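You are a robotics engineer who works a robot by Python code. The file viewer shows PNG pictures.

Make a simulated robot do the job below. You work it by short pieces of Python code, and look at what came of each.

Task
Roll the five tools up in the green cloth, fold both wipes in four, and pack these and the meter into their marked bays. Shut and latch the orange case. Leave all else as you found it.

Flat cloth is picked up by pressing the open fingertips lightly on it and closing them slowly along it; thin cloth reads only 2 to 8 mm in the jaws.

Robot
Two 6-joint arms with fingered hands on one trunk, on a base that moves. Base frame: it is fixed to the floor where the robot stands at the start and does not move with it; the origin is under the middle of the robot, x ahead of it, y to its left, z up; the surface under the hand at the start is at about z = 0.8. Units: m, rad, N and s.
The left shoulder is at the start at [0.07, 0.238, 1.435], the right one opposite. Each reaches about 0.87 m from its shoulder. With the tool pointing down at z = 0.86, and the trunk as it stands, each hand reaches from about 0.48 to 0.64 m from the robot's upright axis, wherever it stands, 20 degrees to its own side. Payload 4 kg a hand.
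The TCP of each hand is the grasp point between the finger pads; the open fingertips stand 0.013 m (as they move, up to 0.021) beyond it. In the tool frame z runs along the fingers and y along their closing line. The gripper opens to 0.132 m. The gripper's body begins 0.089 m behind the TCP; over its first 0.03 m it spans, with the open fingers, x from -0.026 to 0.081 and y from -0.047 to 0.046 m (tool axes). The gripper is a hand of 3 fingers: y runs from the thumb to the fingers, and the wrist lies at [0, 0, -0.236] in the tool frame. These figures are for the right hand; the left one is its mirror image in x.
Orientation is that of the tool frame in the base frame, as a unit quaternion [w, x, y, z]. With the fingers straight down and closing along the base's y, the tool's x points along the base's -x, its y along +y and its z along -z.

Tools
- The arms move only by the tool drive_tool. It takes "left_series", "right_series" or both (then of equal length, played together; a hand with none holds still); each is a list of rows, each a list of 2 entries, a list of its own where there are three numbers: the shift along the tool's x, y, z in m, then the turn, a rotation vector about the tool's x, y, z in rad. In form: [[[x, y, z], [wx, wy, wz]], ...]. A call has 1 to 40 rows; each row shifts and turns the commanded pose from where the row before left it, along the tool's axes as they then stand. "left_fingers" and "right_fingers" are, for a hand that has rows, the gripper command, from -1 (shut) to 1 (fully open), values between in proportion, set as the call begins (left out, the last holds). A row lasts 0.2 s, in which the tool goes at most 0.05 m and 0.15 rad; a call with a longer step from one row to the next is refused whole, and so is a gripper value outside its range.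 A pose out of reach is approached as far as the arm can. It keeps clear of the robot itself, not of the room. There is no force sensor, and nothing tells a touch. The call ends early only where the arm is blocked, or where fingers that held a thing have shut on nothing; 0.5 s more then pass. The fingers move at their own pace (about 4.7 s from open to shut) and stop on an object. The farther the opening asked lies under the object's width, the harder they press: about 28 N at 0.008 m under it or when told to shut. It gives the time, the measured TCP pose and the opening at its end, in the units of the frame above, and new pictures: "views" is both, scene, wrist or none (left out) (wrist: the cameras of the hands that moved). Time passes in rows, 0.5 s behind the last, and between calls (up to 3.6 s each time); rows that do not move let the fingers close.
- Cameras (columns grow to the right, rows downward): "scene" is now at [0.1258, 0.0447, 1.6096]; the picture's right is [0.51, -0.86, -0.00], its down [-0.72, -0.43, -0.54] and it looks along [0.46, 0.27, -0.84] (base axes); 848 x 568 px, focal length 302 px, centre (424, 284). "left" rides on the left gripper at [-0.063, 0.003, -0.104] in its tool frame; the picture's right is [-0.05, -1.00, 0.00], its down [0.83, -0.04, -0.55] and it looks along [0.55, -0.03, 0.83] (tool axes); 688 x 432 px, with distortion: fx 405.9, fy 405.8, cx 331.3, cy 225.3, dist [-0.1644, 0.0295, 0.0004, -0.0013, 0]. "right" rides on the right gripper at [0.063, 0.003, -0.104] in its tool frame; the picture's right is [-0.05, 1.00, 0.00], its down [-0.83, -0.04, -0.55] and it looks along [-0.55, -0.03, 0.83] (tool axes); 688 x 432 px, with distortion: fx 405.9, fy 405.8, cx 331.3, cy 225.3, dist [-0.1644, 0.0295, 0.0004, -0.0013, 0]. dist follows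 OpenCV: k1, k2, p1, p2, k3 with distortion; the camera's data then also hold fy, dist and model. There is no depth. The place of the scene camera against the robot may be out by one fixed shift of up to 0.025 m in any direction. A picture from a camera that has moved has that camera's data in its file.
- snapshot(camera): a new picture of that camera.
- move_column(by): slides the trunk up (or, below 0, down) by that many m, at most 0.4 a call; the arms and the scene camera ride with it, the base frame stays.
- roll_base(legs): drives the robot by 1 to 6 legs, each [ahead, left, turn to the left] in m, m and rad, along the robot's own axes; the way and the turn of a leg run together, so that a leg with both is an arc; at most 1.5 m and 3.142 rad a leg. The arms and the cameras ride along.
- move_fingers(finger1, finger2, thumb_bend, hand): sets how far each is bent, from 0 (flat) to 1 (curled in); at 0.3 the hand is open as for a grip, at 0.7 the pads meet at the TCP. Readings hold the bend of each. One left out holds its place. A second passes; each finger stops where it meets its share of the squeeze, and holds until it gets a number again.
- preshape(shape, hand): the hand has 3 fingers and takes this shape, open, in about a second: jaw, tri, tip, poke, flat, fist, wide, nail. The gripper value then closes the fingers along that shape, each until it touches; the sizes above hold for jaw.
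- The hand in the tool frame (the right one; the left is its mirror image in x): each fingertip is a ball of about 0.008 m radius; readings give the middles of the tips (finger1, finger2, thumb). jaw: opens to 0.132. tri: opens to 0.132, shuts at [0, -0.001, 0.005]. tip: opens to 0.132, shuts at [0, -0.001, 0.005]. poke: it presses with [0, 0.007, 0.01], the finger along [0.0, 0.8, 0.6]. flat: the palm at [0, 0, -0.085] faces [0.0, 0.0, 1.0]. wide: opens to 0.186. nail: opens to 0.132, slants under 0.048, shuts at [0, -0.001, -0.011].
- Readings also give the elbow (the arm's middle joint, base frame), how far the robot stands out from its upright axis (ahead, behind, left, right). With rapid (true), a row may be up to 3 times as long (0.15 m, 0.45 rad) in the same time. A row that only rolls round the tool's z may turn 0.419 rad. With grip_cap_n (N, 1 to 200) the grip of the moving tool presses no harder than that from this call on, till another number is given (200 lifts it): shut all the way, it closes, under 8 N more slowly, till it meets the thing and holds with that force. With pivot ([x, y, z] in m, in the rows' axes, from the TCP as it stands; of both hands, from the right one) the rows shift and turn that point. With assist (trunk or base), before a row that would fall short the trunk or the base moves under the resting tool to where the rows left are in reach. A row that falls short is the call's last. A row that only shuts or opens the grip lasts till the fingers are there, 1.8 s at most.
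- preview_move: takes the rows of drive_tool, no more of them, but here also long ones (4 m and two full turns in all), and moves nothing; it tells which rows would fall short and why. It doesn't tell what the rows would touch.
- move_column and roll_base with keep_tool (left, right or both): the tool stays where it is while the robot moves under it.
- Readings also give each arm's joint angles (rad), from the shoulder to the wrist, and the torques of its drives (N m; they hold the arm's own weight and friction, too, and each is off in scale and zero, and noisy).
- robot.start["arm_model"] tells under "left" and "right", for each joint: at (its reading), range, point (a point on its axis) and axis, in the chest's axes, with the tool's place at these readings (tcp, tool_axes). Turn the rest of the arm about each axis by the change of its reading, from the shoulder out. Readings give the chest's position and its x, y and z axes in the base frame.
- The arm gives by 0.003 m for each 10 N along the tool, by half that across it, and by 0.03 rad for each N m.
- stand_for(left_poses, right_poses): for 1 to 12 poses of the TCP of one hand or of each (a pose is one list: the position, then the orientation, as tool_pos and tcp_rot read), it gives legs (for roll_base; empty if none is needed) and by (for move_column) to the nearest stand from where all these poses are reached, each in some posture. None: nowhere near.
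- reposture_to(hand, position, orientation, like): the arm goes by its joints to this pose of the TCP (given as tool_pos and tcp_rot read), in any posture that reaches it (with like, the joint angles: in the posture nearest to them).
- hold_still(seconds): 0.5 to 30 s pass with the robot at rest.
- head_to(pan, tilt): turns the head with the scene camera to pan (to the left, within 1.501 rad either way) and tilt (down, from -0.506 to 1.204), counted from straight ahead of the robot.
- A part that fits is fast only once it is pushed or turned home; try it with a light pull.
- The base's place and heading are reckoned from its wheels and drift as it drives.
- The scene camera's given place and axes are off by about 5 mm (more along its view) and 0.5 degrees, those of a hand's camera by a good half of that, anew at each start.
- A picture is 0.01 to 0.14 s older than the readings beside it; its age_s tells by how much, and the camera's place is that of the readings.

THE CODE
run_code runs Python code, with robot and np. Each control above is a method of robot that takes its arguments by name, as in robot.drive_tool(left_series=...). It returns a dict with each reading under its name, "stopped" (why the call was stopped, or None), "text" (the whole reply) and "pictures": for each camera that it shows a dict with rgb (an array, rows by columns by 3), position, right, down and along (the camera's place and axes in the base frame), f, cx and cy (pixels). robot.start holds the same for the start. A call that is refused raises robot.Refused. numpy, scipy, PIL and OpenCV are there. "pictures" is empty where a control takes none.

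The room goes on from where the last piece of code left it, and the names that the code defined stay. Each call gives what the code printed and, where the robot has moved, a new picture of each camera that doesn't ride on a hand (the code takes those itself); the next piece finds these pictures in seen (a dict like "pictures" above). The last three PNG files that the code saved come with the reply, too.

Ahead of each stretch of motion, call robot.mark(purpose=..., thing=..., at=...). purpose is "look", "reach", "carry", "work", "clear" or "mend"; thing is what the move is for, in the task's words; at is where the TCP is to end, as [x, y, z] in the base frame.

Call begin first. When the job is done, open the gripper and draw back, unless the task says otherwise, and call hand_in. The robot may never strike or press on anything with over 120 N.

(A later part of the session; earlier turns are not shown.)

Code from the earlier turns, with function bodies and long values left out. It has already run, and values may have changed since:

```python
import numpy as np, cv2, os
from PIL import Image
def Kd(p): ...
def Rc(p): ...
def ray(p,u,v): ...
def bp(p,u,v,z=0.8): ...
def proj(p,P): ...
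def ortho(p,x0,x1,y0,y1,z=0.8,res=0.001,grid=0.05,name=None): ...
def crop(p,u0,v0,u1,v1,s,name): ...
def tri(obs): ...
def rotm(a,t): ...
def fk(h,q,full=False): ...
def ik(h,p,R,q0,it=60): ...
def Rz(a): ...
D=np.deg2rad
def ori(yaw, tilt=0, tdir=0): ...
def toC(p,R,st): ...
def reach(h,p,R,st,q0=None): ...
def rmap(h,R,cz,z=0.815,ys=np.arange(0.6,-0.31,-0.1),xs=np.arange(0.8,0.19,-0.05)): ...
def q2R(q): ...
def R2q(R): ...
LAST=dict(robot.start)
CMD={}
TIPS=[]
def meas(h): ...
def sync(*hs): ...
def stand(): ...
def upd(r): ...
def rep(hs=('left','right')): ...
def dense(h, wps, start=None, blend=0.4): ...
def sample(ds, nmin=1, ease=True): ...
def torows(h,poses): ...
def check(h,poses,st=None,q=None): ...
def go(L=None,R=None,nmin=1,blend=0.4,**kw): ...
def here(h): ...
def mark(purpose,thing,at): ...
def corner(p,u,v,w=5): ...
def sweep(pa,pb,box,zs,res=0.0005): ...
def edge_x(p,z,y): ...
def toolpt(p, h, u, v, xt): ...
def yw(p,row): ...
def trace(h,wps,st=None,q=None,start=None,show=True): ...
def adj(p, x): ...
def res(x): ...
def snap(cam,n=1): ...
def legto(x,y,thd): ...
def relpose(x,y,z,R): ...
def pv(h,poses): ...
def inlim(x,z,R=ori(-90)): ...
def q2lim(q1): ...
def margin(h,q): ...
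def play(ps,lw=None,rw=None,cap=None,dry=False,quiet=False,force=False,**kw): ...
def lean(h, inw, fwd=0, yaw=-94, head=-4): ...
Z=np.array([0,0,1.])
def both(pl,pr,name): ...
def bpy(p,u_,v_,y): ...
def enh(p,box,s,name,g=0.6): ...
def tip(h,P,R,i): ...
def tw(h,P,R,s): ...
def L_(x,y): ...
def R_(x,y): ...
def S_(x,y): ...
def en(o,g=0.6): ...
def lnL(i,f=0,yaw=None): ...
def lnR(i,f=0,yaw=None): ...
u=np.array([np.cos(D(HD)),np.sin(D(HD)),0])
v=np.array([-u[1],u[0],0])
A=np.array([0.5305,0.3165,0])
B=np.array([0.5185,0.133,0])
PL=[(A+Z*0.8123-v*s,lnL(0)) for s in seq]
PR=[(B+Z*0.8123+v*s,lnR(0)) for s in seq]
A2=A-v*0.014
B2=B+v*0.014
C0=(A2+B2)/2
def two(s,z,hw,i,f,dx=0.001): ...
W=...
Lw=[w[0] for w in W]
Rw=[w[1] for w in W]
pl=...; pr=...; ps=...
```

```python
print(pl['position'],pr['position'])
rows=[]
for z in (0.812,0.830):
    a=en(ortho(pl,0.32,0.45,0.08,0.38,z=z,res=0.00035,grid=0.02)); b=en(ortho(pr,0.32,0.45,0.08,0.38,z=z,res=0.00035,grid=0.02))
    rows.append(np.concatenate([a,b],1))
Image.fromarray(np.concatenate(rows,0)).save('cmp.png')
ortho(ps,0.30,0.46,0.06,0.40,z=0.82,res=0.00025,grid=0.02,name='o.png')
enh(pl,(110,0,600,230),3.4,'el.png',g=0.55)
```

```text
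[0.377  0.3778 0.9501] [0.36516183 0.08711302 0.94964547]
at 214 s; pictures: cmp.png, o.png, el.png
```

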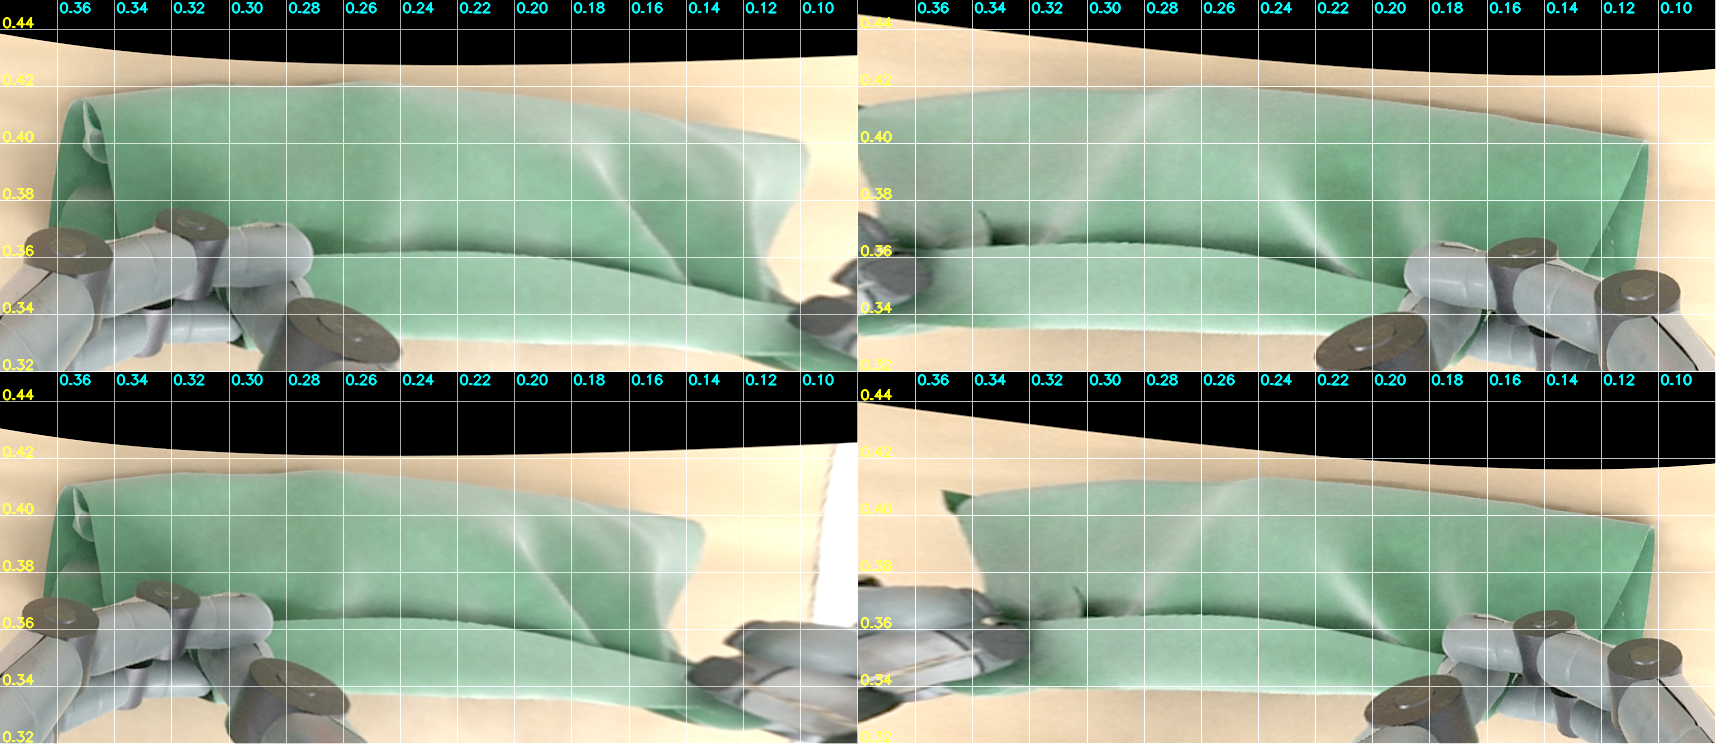

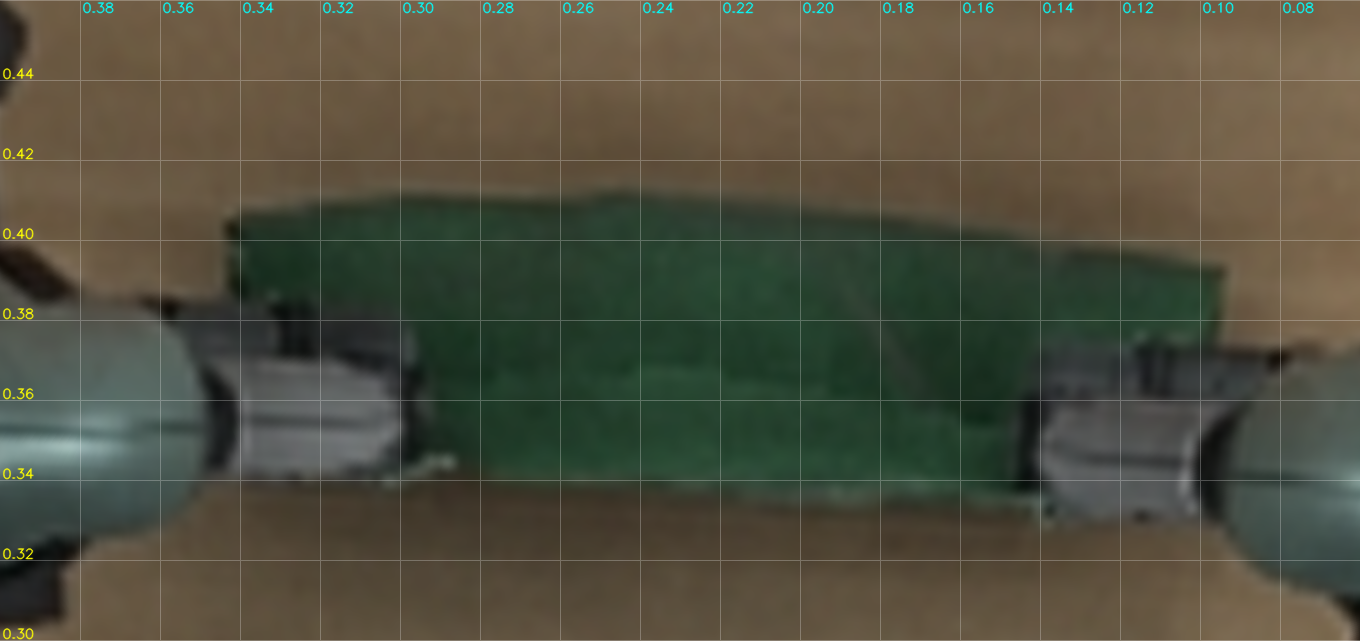

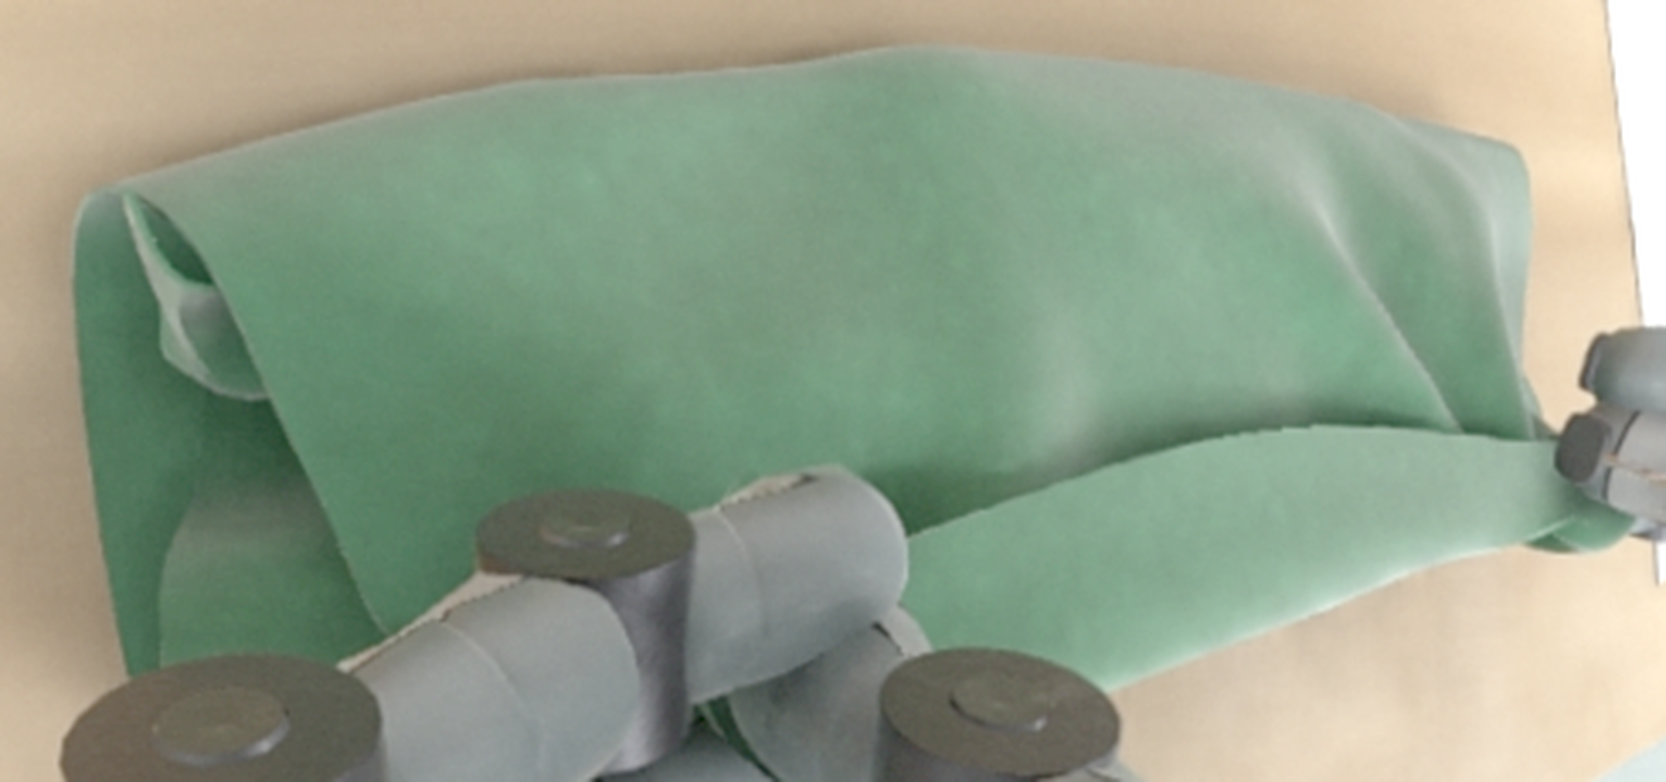

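```python
W=[two(-0.183,0.840,0.086,33,35),two(-0.187,0.831,0.087,32,44)]
Lw=[(w[0][0],w[0][1],0.008) for w in W]; Rw=[(w[1][0],w[1][1],0.008) for w in W]
mark('work','green cloth',Lw[-1][0])
if go(L=Lw,R=Rw,dry=True):
    go(L=Lw,R=Rw)
    pl=snap('left',2); pr=snap('right',2); both(pl,pr,'both.png')
    ps=snap('scene',3); enh(ps,(360,250,500,335),9,'e.png')
```

```text
left 4 rows; margin, ik err, q (np.float64(0.094), np.float64(0.0001), array([-0.42, -0.08,  0.  ,  1.77,  0.78, -0.8 ,  0.88]))
right 4 rows; margin, ik err, q (np.float64(0.071), np.float64(0.0001), array([-0.43, -0.1 ,  0.  ,  1.78,  0.76, -0.8 ,  0.87]))
every row is in reach
left fingertips at the last pose, as now bent (base frame): [[0.352, 0.315, 0.838], [0.338, 0.321, 0.818], [0.341, 0.313, 0.832]]
right fingertips at the last pose, as now bent (base frame): [[0.343, 0.15, 0.838], [0.33, 0.145, 0.817], [0.334, 0.152, 0.83]]
t 215.1 stopped None base [-0.0675, 0.2468, -0.044] cz 1.3756
left [0.3423 0.3192 0.8319] err mm [-0.2 -0.6  0.9] rot [ 0.  -0.1  0. ] w 0.0 bend [0.74, 0.72, 0.7] 
   tips [[-0.0121, -0.0032, 0.0047], [0.0118, 0.0037, 0.0051], [0.0001, -0.005, 0.0035]] 
   q [-0.429, -0.08, 0.0, 1.785, 0.777, -0.798, 0.883] tq [0.66, -0.3, -0.83, 6.43, 0.21, 1.03, -0.05]
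right [0.3328 0.1467 0.8311] err mm [-0.1  0.7  0.1] rot [-0.   0.  -0.1] w 0.0 bend [0.74, 0.71, 0.7] 
   tips [[0.0122, -0.0021, 0.0038], [-0.0116, 0.0049, 0.0064], [-0.0004, -0.0057, 0.0038]] 
   q [-0.431, -0.105, 0.0, 1.784, 0.759, -0.801, 0.871] tq [1.64, 0.05, -0.01, 5.83, 0.18, 0.68, -0.14]
at 215 s; pictures: scene, both.png, e.png
```

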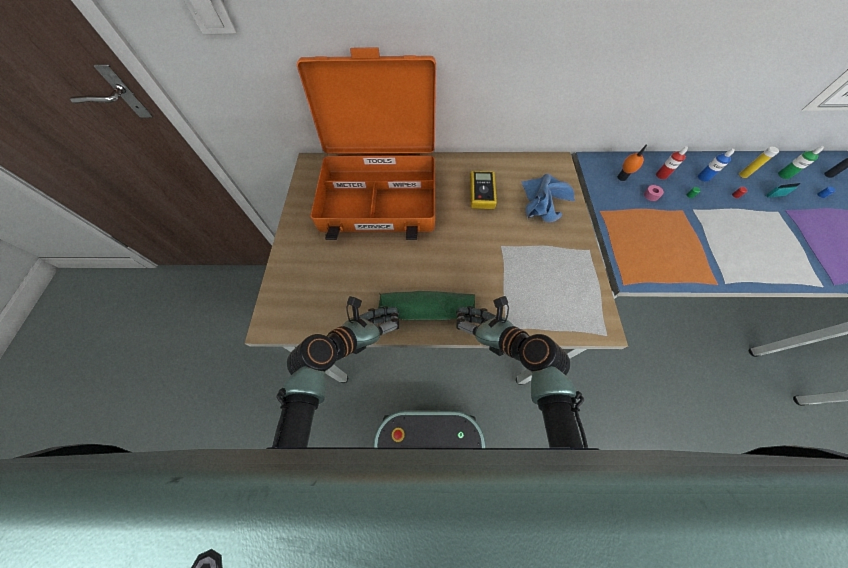

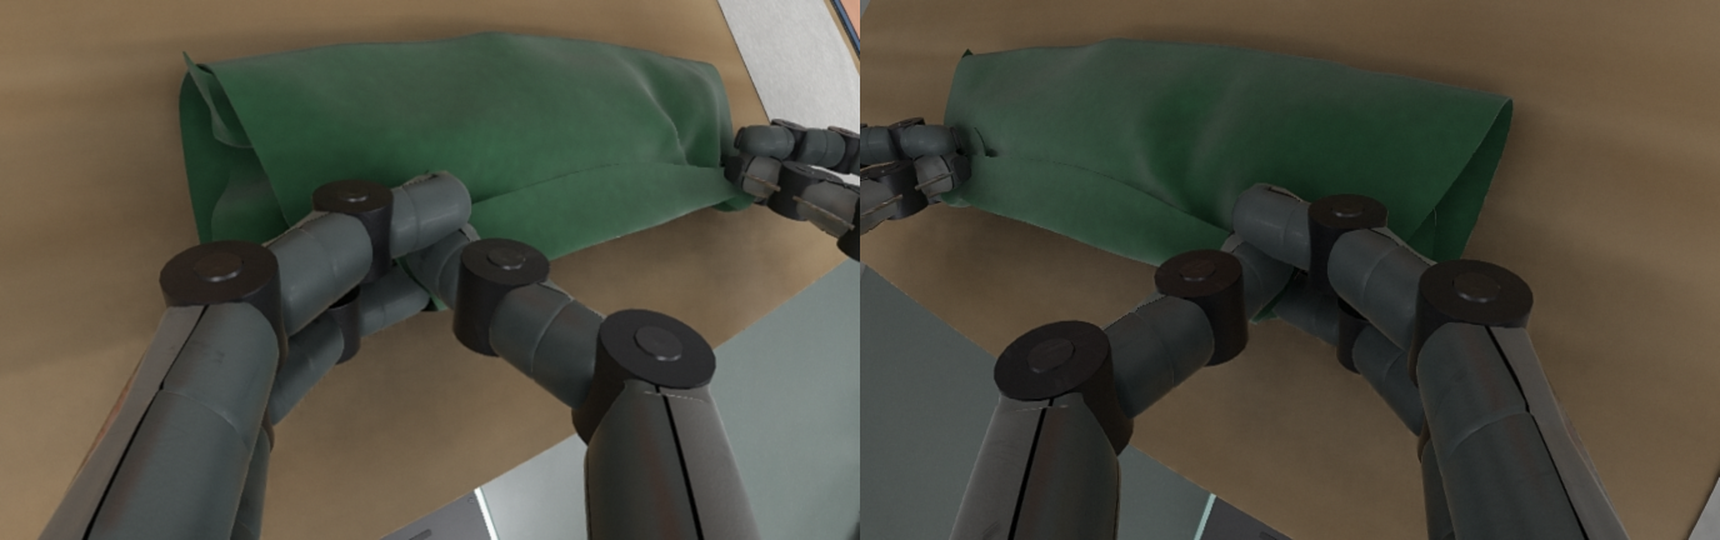

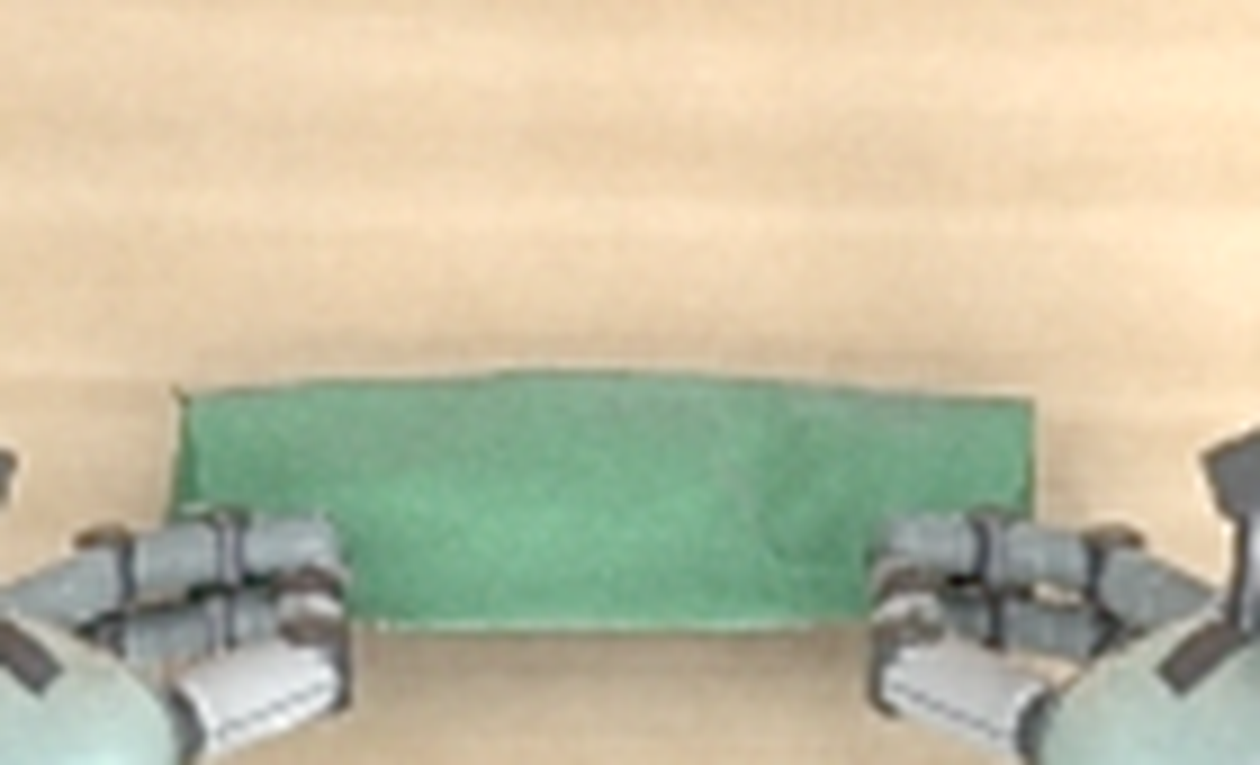

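```python
mark('clear','green cloth',[0.32,0.39,0.90])
w=two(-0.189,0.834,0.086,32,44)
go(L=[(w[0][0],w[0][1],0.001)],R=[(w[1][0],w[1][1],0.001)],lw=0.03,rw=0.03,nmin=5,quiet=True)
W=[two(-0.212,0.842,0.094,32,42),two(-0.205,0.90,0.16,22,20)]
Lw=[(w[0][0],w[0][1],s) for w,s in zip(W,(0.01,0.03))]; Rw=[(w[1][0],w[1][1],s) for w,s in zip(W,(0.01,0.03))]
go(L=Lw,R=Rw)
pl=snap('left',2); pr=snap('right',2); both(pl,pr,'both.png')
ps=snap('scene',3); enh(ps,(360,260,500,345),9,'e.png')
```

```text
t 219.1 stopped None base [-0.0675, 0.2468, -0.044] cz 1.3756
left [0.3275 0.3941 0.9009] err mm [-0.2  0.6  0.9] rot [-0.1 -0.   0.3] w 0.0304 bend [0.61, 0.61, 0.61] 
   tips [[-0.0117, 0.0238, 0.0046], [0.0111, 0.0234, 0.0062], [0.0007, -0.0238, 0.0031]] 
   q [-0.321, 0.082, 0.0, 2.128, 0.452, -1.443, 1.574] tq [2.33, 1.37, -0.85, 6.29, 0.42, 0.4, 0.0]
right [0.312  0.0738 0.9004] err mm [ 0.3 -0.1  0.4] rot [-0.2 -0.1 -0.3] w 0.0307 bend [0.61, 0.61, 0.61] 
   tips [[0.0113, 0.0228, 0.0057], [-0.0124, 0.0232, 0.005], [-0.0005, -0.0245, 0.0039]] 
   q [-0.321, 0.038, 0.0, 2.128, 0.414, -1.456, 1.546] tq [4.89, 0.47, -0.18, 5.66, 0.32, 0.32, -0.12]
at 219 s; pictures: scene, both.png, e.png
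```

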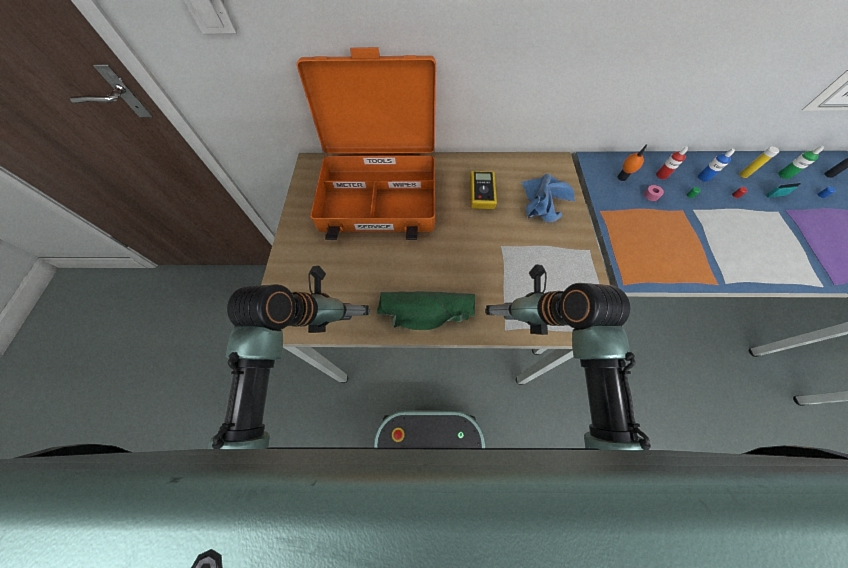

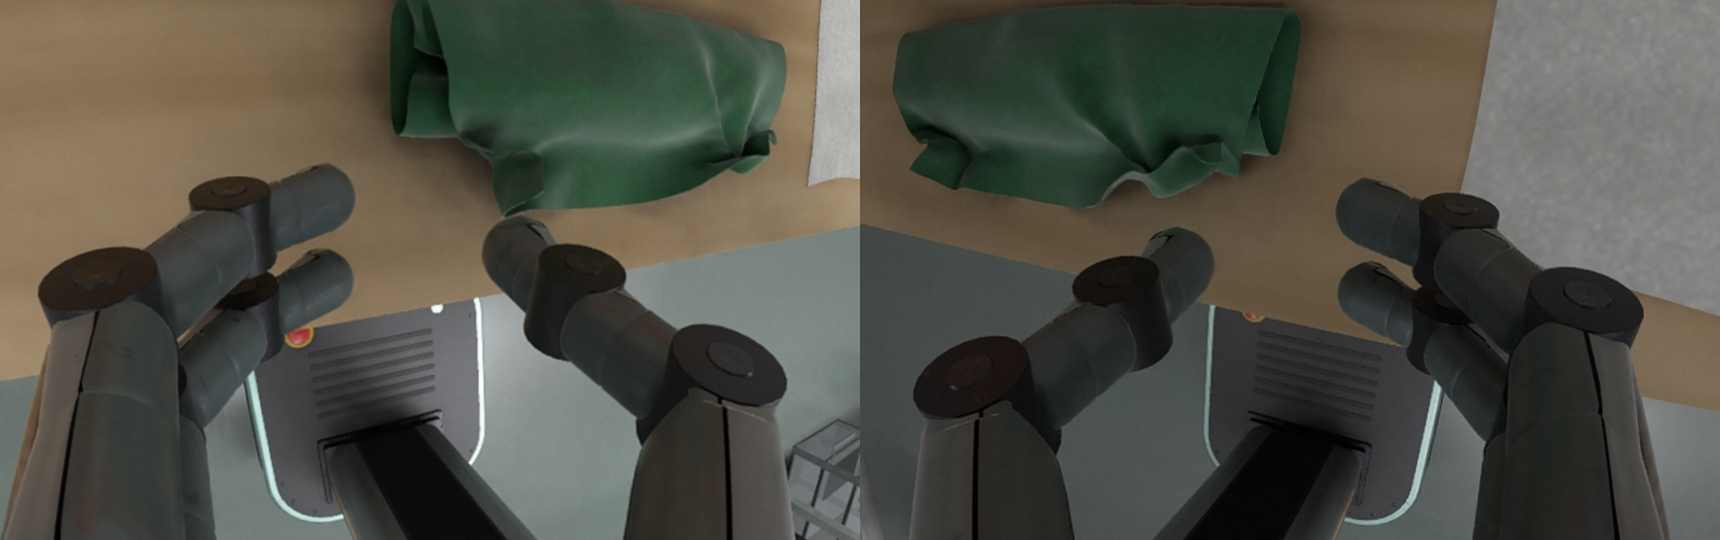

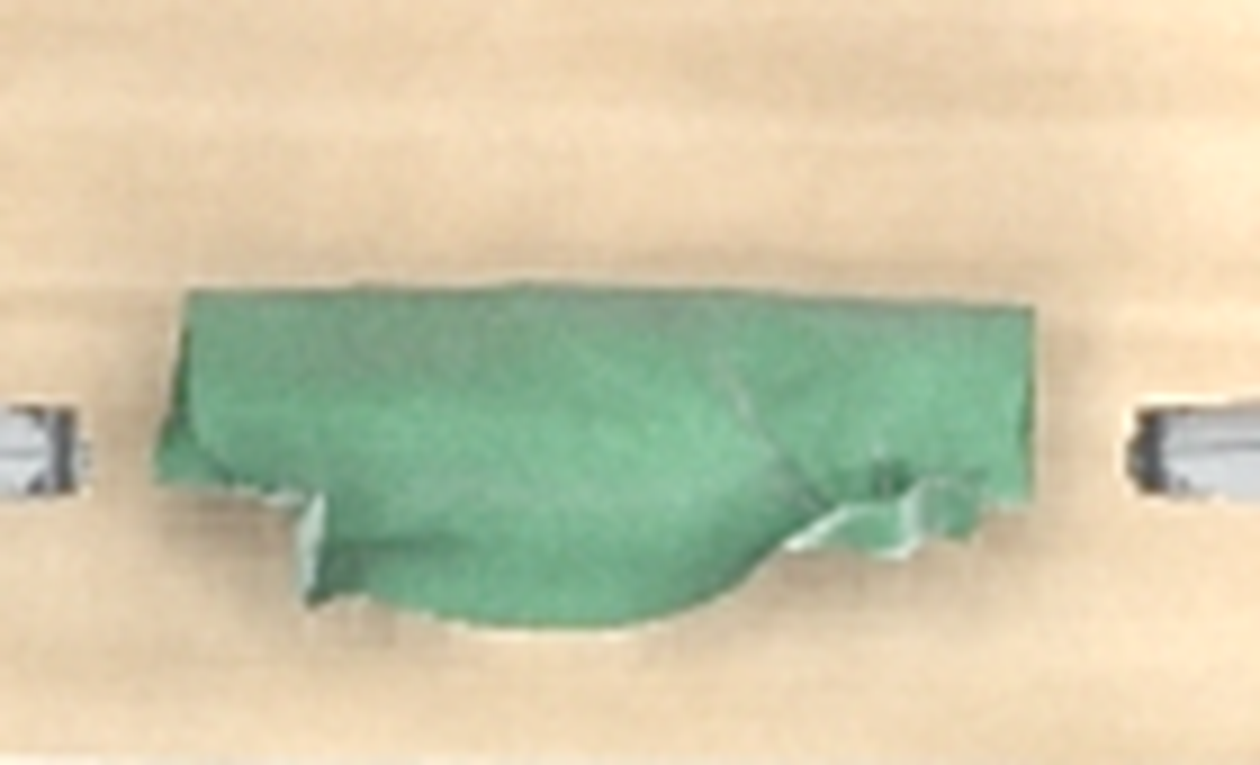

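```python
mark('reach','white wipe',[0.423,0.015,0.812])
r=upd(robot.roll_base(legs=[legto(-0.165,-0.033,-6.4)])); sync(); print(r['stopped'],LAST['robot x, y, heading'])
print(CMD['right'][0],CMD['left'][0])
ps=snap('scene',4)
ortho(ps,0.22,0.90,-0.32,0.42,z=0.8015,res=0.0005,grid=0.05,name='o.png')
seen_shapes={}
for t in TIPS: seen_shapes.setdefault(t[1],[]).append(t)
print({k:len(v_) for k,v_ in seen_shapes.items()})
```

```text
None [-0.1685, -0.0242, -0.115]
[ 0.1989 -0.2249  0.9004] [0.2365 0.0926 0.9005]
{'jaw': 161, 'nail': 57}
at 222 s; pictures: scene, o.png
```

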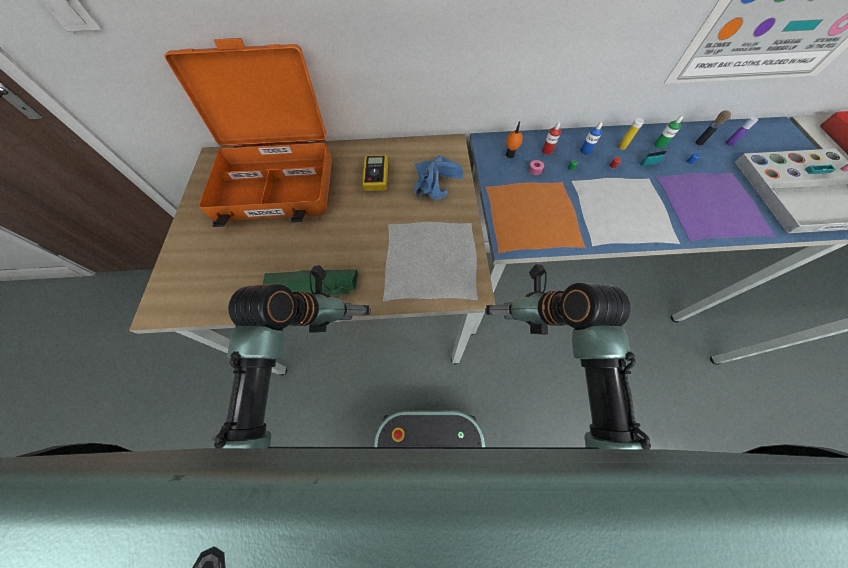

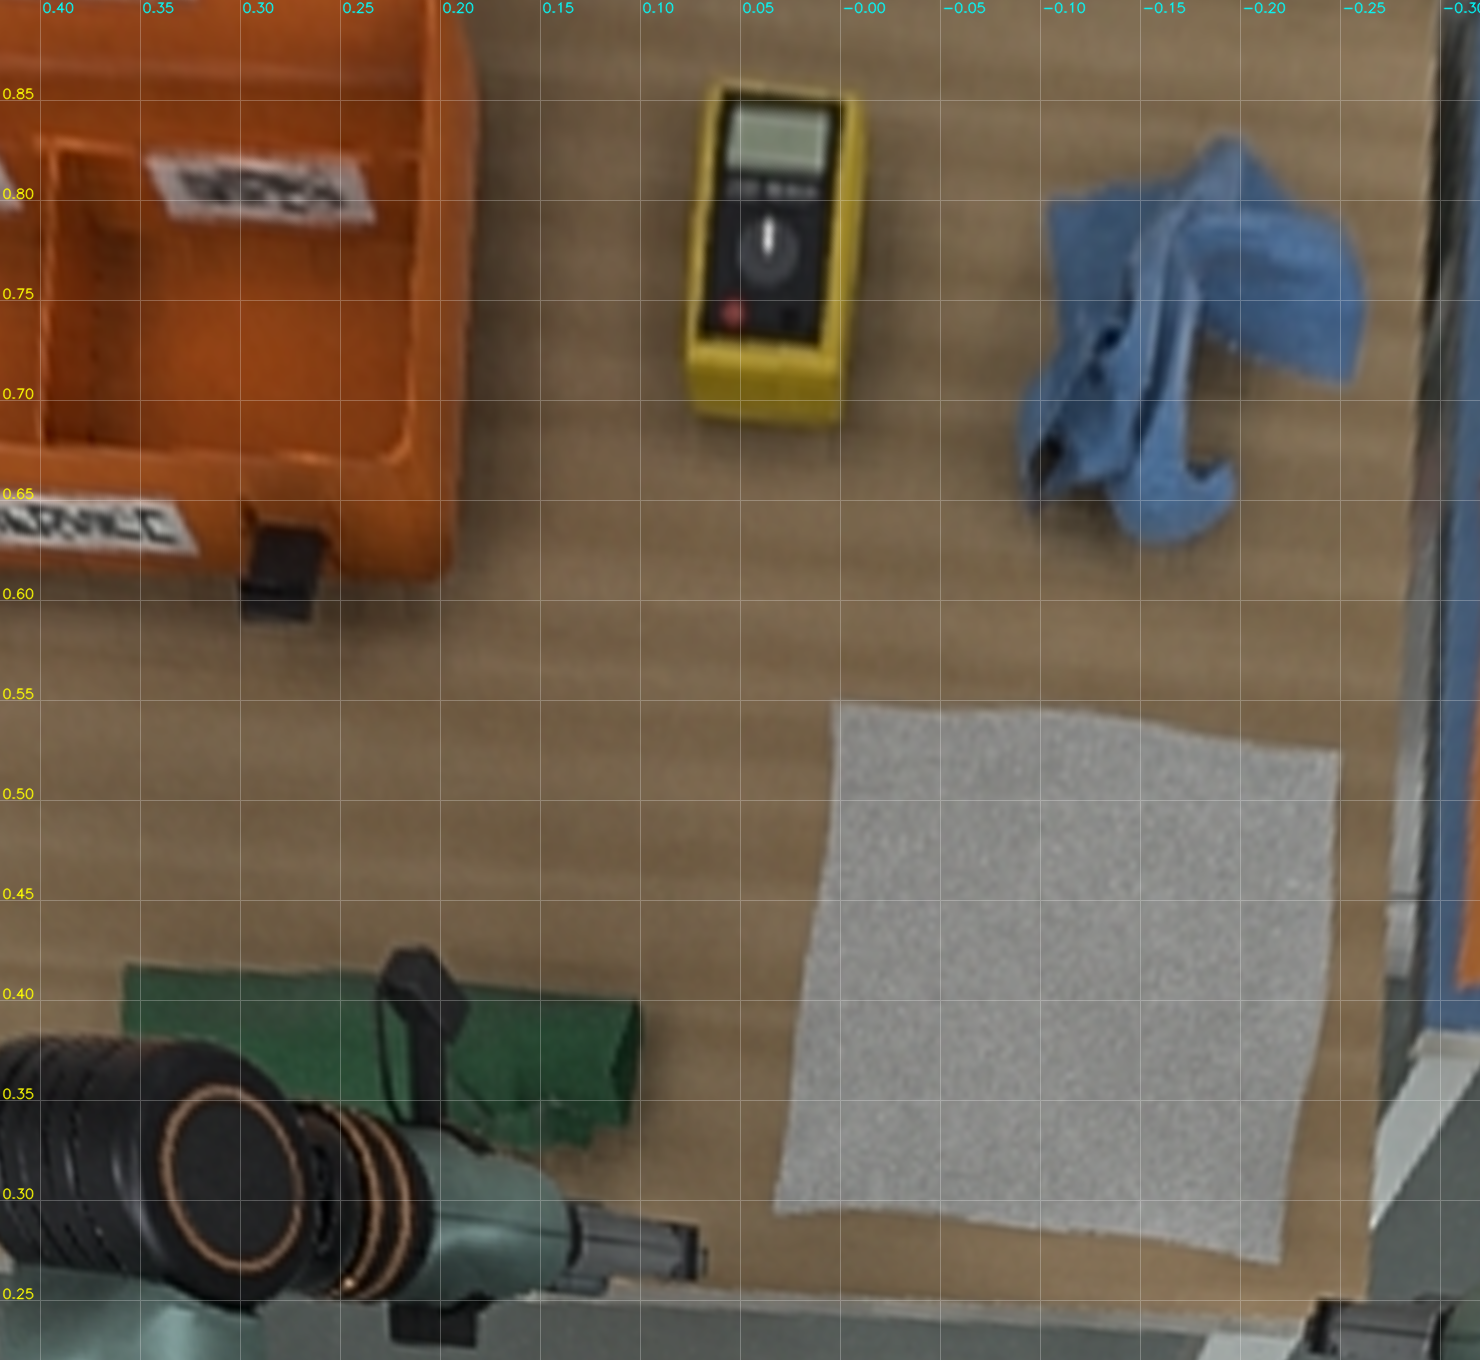

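```python
HD=-6.0
u=np.array([np.cos(D(HD)),np.sin(D(HD)),0]); v=np.array([-u[1],u[0],0])
def cL(i=0,f=0): return lean('left',i,f,HD-90,HD)
def cR(i=0,f=0): return lean('right',i,f,HD-90,HD)
A=np.array([0.4187,0.005,0]); B=np.array([0.398,-0.211,0])
Lw=[([0.34,0.06,0.905],lean('left',16,8,-50,HD),0.035),(A+Z*0.87+v*0.004,cL(3),0.035)]
Rw=[([0.31,-0.235,0.905],lean('right',16,8,-142,HD),0.035),(B+Z*0.87-v*0.004,cR(3),0.035)]
if go(L=Lw,R=Rw,dry=True):
    go(L=Lw,R=Rw,lw=0.04,rw=0.04)
    pl=snap('left',3); pr=snap('right',3)
    a=ortho(pl,0.24,0.58,-0.06,0.10,z=0.8015,res=0.0003,grid=0.02); b=ortho(pr,0.24,0.58,-0.30,-0.14,z=0.8015,res=0.0003,grid=0.02)
    Image.fromarray(np.concatenate([a,b],1)).save('o2.png')
    both(pl,pr,'both.png')
```

```text
left 14 rows; margin, ik err, q (np.float64(0.0), np.float64(0.0), array([ 0.59, -0.24,  0.  ,  0.97, -0.14, -1.57,  0.14]))
right 14 rows; margin, ik err, q (np.float64(0.044), np.float64(0.0), array([ 0.6 , -0.2 ,  0.  ,  0.97, -0.11, -1.57,  0.1 ]))
every row is in reach
left fingertips at the last pose, as now bent (base frame): [[0.441, -0.005, 0.866], [0.444, 0.019, 0.864], [0.396, 0.012, 0.866]]
right fingertips at the last pose, as now bent (base frame): [[0.422, -0.204, 0.866], [0.42, -0.228, 0.864], [0.374, -0.211, 0.866]]
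t 224.9 stopped None base [-0.1685, -0.0242, -0.115] cz 1.3756
left [0.4191 0.0097 0.8698] err mm [-0.   0.7 -0.2] rot [-0.2  0.1  0.1] w 0.0397 bend [0.58, 0.58, 0.58] 
   tips [[-0.0126, 0.028, 0.0047], [0.0119, 0.0275, 0.0066], [0.0, -0.0293, 0.0042]] 
   q [0.571, -0.243, 0.0, 1.009, -0.148, -1.583, 0.141] tq [10.89, -4.57, -0.92, 5.94, 0.21, 0.09, -0.01]
right [ 0.3977 -0.2133  0.8704] err mm [0.1 1.7 0.4] rot [0.  0.1 0. ] w 0.0406 bend [0.58, 0.58, 0.58] 
   tips [[0.012, 0.0286, 0.0049], [-0.0118, 0.0285, 0.0056], [0.0, -0.0284, 0.0046]] 
   q [0.579, -0.201, 0.0, 1.011, -0.115, -1.592, 0.096] tq [22.33, -1.64, -0.02, 5.37, 0.17, 0.04, -0.01]
at 225 s; pictures: scene, o2.png, both.png
```

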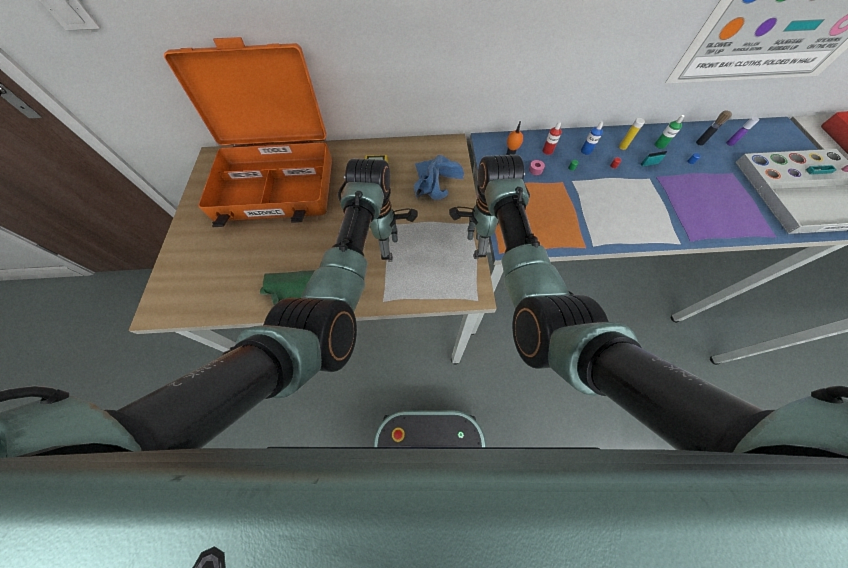

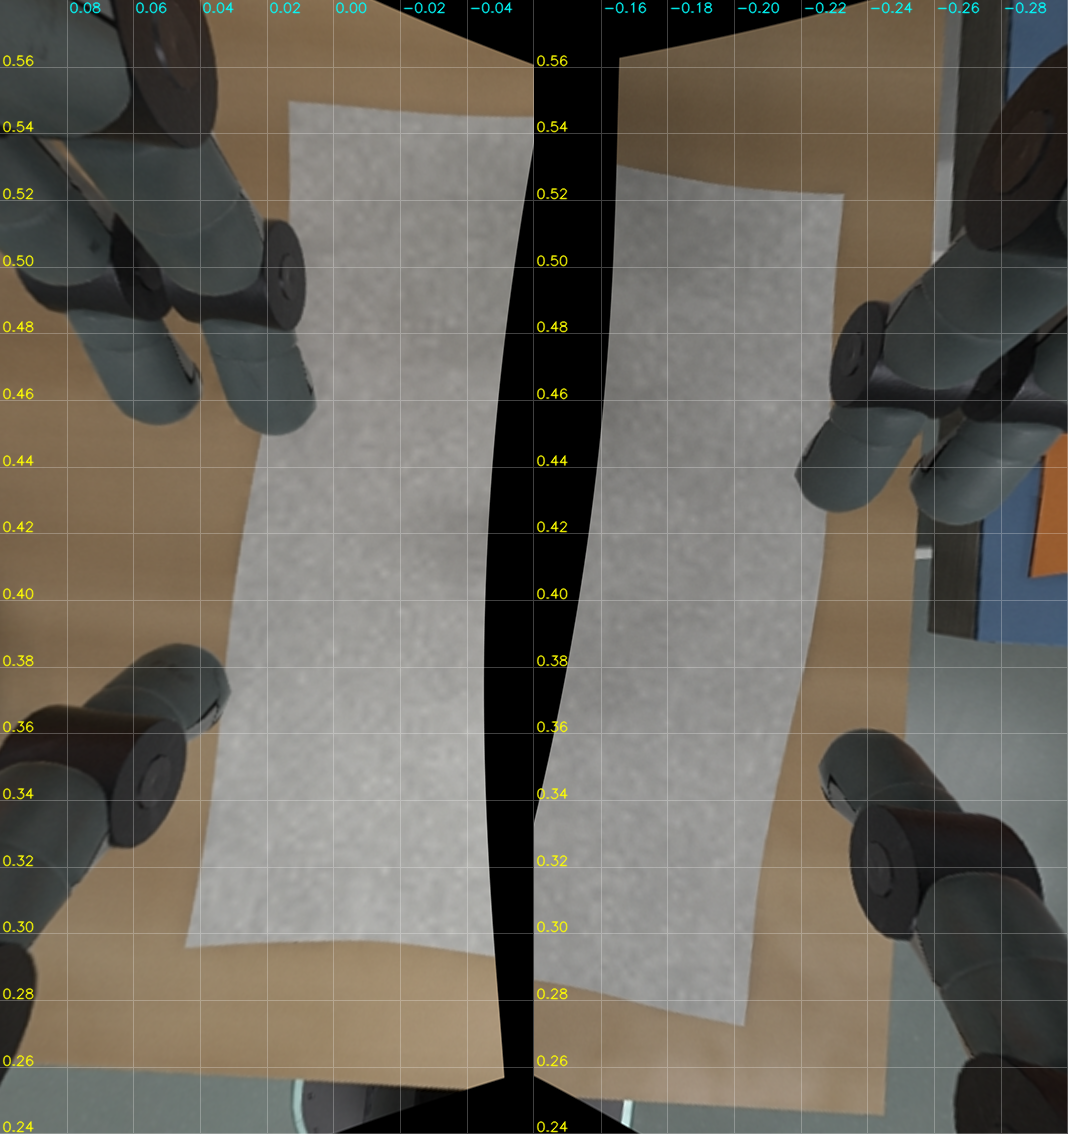

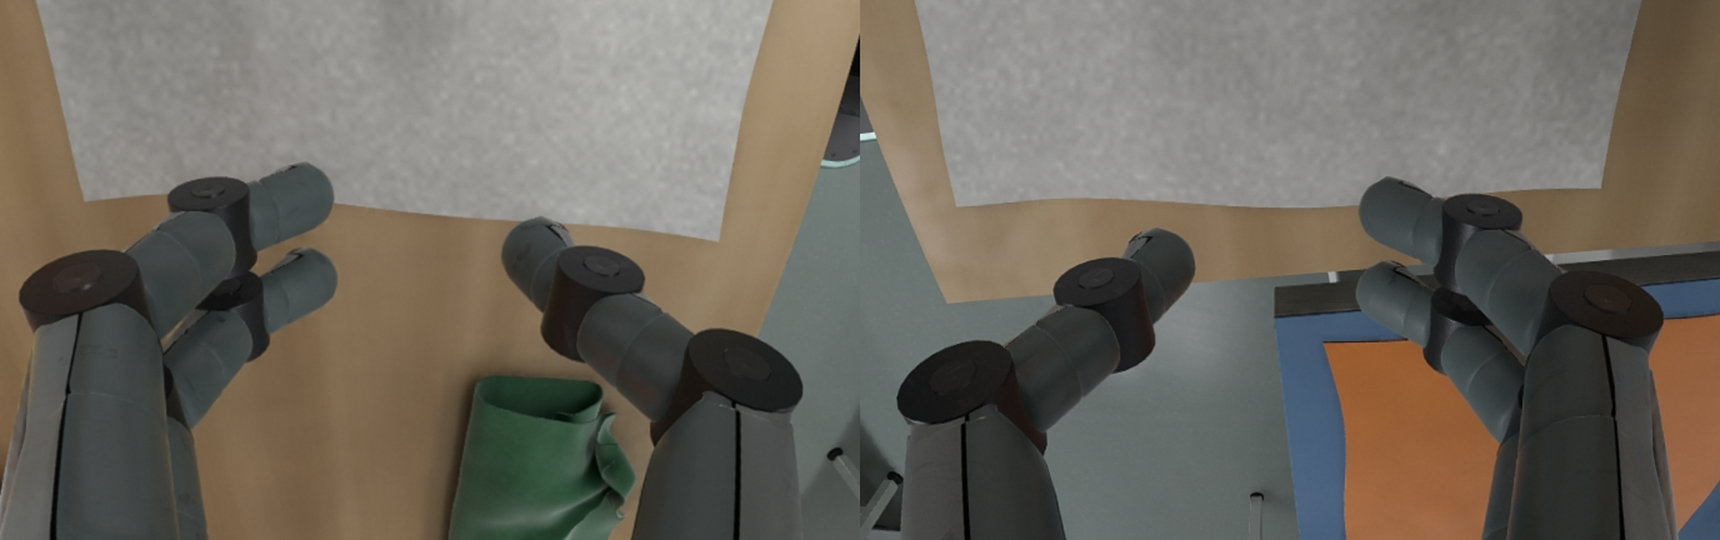

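```python
A=np.array([0.4205,0.005,0]); B=np.array([0.3995,-0.2025,0])
go(L=[(A+Z*0.825,cL(0),0.025),(A+Z*0.8126,cL(0),0.006)],R=[(B+Z*0.825,cR(0),0.025),(B+Z*0.8126,cR(0),0.006)])
play({'left':[(A+Z*0.8126,cL(0))]*8,'right':[(B+Z*0.8126,cR(0))]*8},lw=0,rw=0,cap=22)
C0=(A+B)/2; hw0=np.linalg.norm(A-B)/2
def two(s,z,hw,i,f,st=0.025,t=0):
    c=C0+u*s+Z*z+v*t
    return (c+v*hw,cL(i,f),st),(c-v*hw,cR(i,f),st)
mark('work','white wipe',C0+v*hw0-u*0.095+Z*0.82)
W=[two(0.002,0.84,hw0,4,0,0.015),two(0.012,0.885,hw0,7,0),two(0.028,0.932,hw0,9,0)]
Lw=[w[0] for w in W]; Rw=[w[1] for w in W]
go(L=Lw,R=Rw)
pl=snap('left',2); pr=snap('right',2); both(pl,pr,'both.png')
ps=snap('scene',3); enh(ps,(350,180,510,310),7,'e.png')
```

```text
t 226.1 stopped None base [-0.1685, -0.0243, -0.115] cz 1.3758
left [0.422  0.005  0.8146] err mm [1.5 0.  2. ] rot [-0.1 -0.2 -0. ] w 0.04 bend [0.58, 0.58, 0.58] 
   tips [[-0.0126, 0.028, 0.0047], [0.0121, 0.0272, 0.0047], [0.0, -0.0293, 0.0042]] 
   q [0.656, -0.243, 0.0, 0.684, -0.195, -1.353, 0.202] tq [9.71, -3.38, -0.83, 4.4, 0.13, 0.0, 0.05]
right [ 0.4011 -0.2013  0.8139] err mm [1.6 1.2 1.3] rot [ 0.2 -0.2 -0. ] w 0.0406 bend [0.58, 0.58, 0.58] 
   tips [[0.012, 0.0286, 0.0049], [-0.0118, 0.0285, 0.0056], [0.0, -0.0284, 0.0046]] 
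   q [0.66, -0.218, 0.0, 0.682, -0.173, -1.353, 0.161] tq [21.43, -1.75, -0.04, 4.0, 0.11, -0.01, -0.02]
t 230.7 stopped None base [-0.1685, -0.0242, -0.115] cz 1.3756
left [0.4221 0.0043 0.8152] err mm [ 1.6 -0.7  2.6] rot [-0.2 -0.1  0.1] w 0.0 bend [0.72, 0.72, 0.69] 
   tips [[-0.0113, 0.0028, 0.0043], [0.0109, 0.0034, 0.0044], [-0.0002, -0.0095, 0.0045]] 
   q [0.661, -0.243, 0.0, 0.677, -0.192, -1.353, 0.204] tq [8.95, -2.92, -0.87, 4.18, -0.2, 0.14, -0.03]
right [ 0.4019 -0.2004  0.8152] err mm [2.4 2.1 2.6] rot [ 0.3 -0.3 -0. ] w 0.0 bend [0.71, 0.7, 0.7] 
   tips [[0.0114, 0.0055, 0.006], [-0.0128, 0.0069, 0.0061], [-0.0001, -0.0058, 0.0051]] 
   q [0.661, -0.22, 0.0, 0.684, -0.173, -1.353, 0.161] tq [18.89, -0.68, -0.12, 3.49, -0.23, -0.2, 0.0]
t 232.7 stopped None base [-0.1685, -0.0242, -0.115] cz 1.3756
left [0.4491 0.0028 0.932 ] err mm [0.4 0.8 0. ] rot [-0.   0.1 -0. ] w 0.0 bend [0.72, 0.72, 0.69] 
   tips [[-0.0116, 0.003, 0.0051], [0.0109, 0.0034, 0.0044], [-0.0002, -0.0095, 0.0045]] 
   q [0.682, -0.202, 0.0, 1.026, -0.002, -1.695, 0.138] tq [11.66, -1.19, -0.96, 6.19, -0.29, 0.03, -0.01]
right [ 0.4275 -0.204   0.9321] err mm [0.6 1.4 0.1] rot [ 0.   0.1 -0.1] w 0.0 bend [0.71, 0.7, 0.7] 
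   tips [[0.0114, 0.0055, 0.006], [-0.0123, 0.0065, 0.0063], [-0.0001, -0.0058, 0.0051]] 
   q [0.691, -0.178, 0.0, 1.018, 0.019, -1.698, 0.105] tq [24.01, -0.08, -0.29, 5.8, -0.24, -0.11, -0.08]
at 234 s; pictures: scene, both.png, e.png
```

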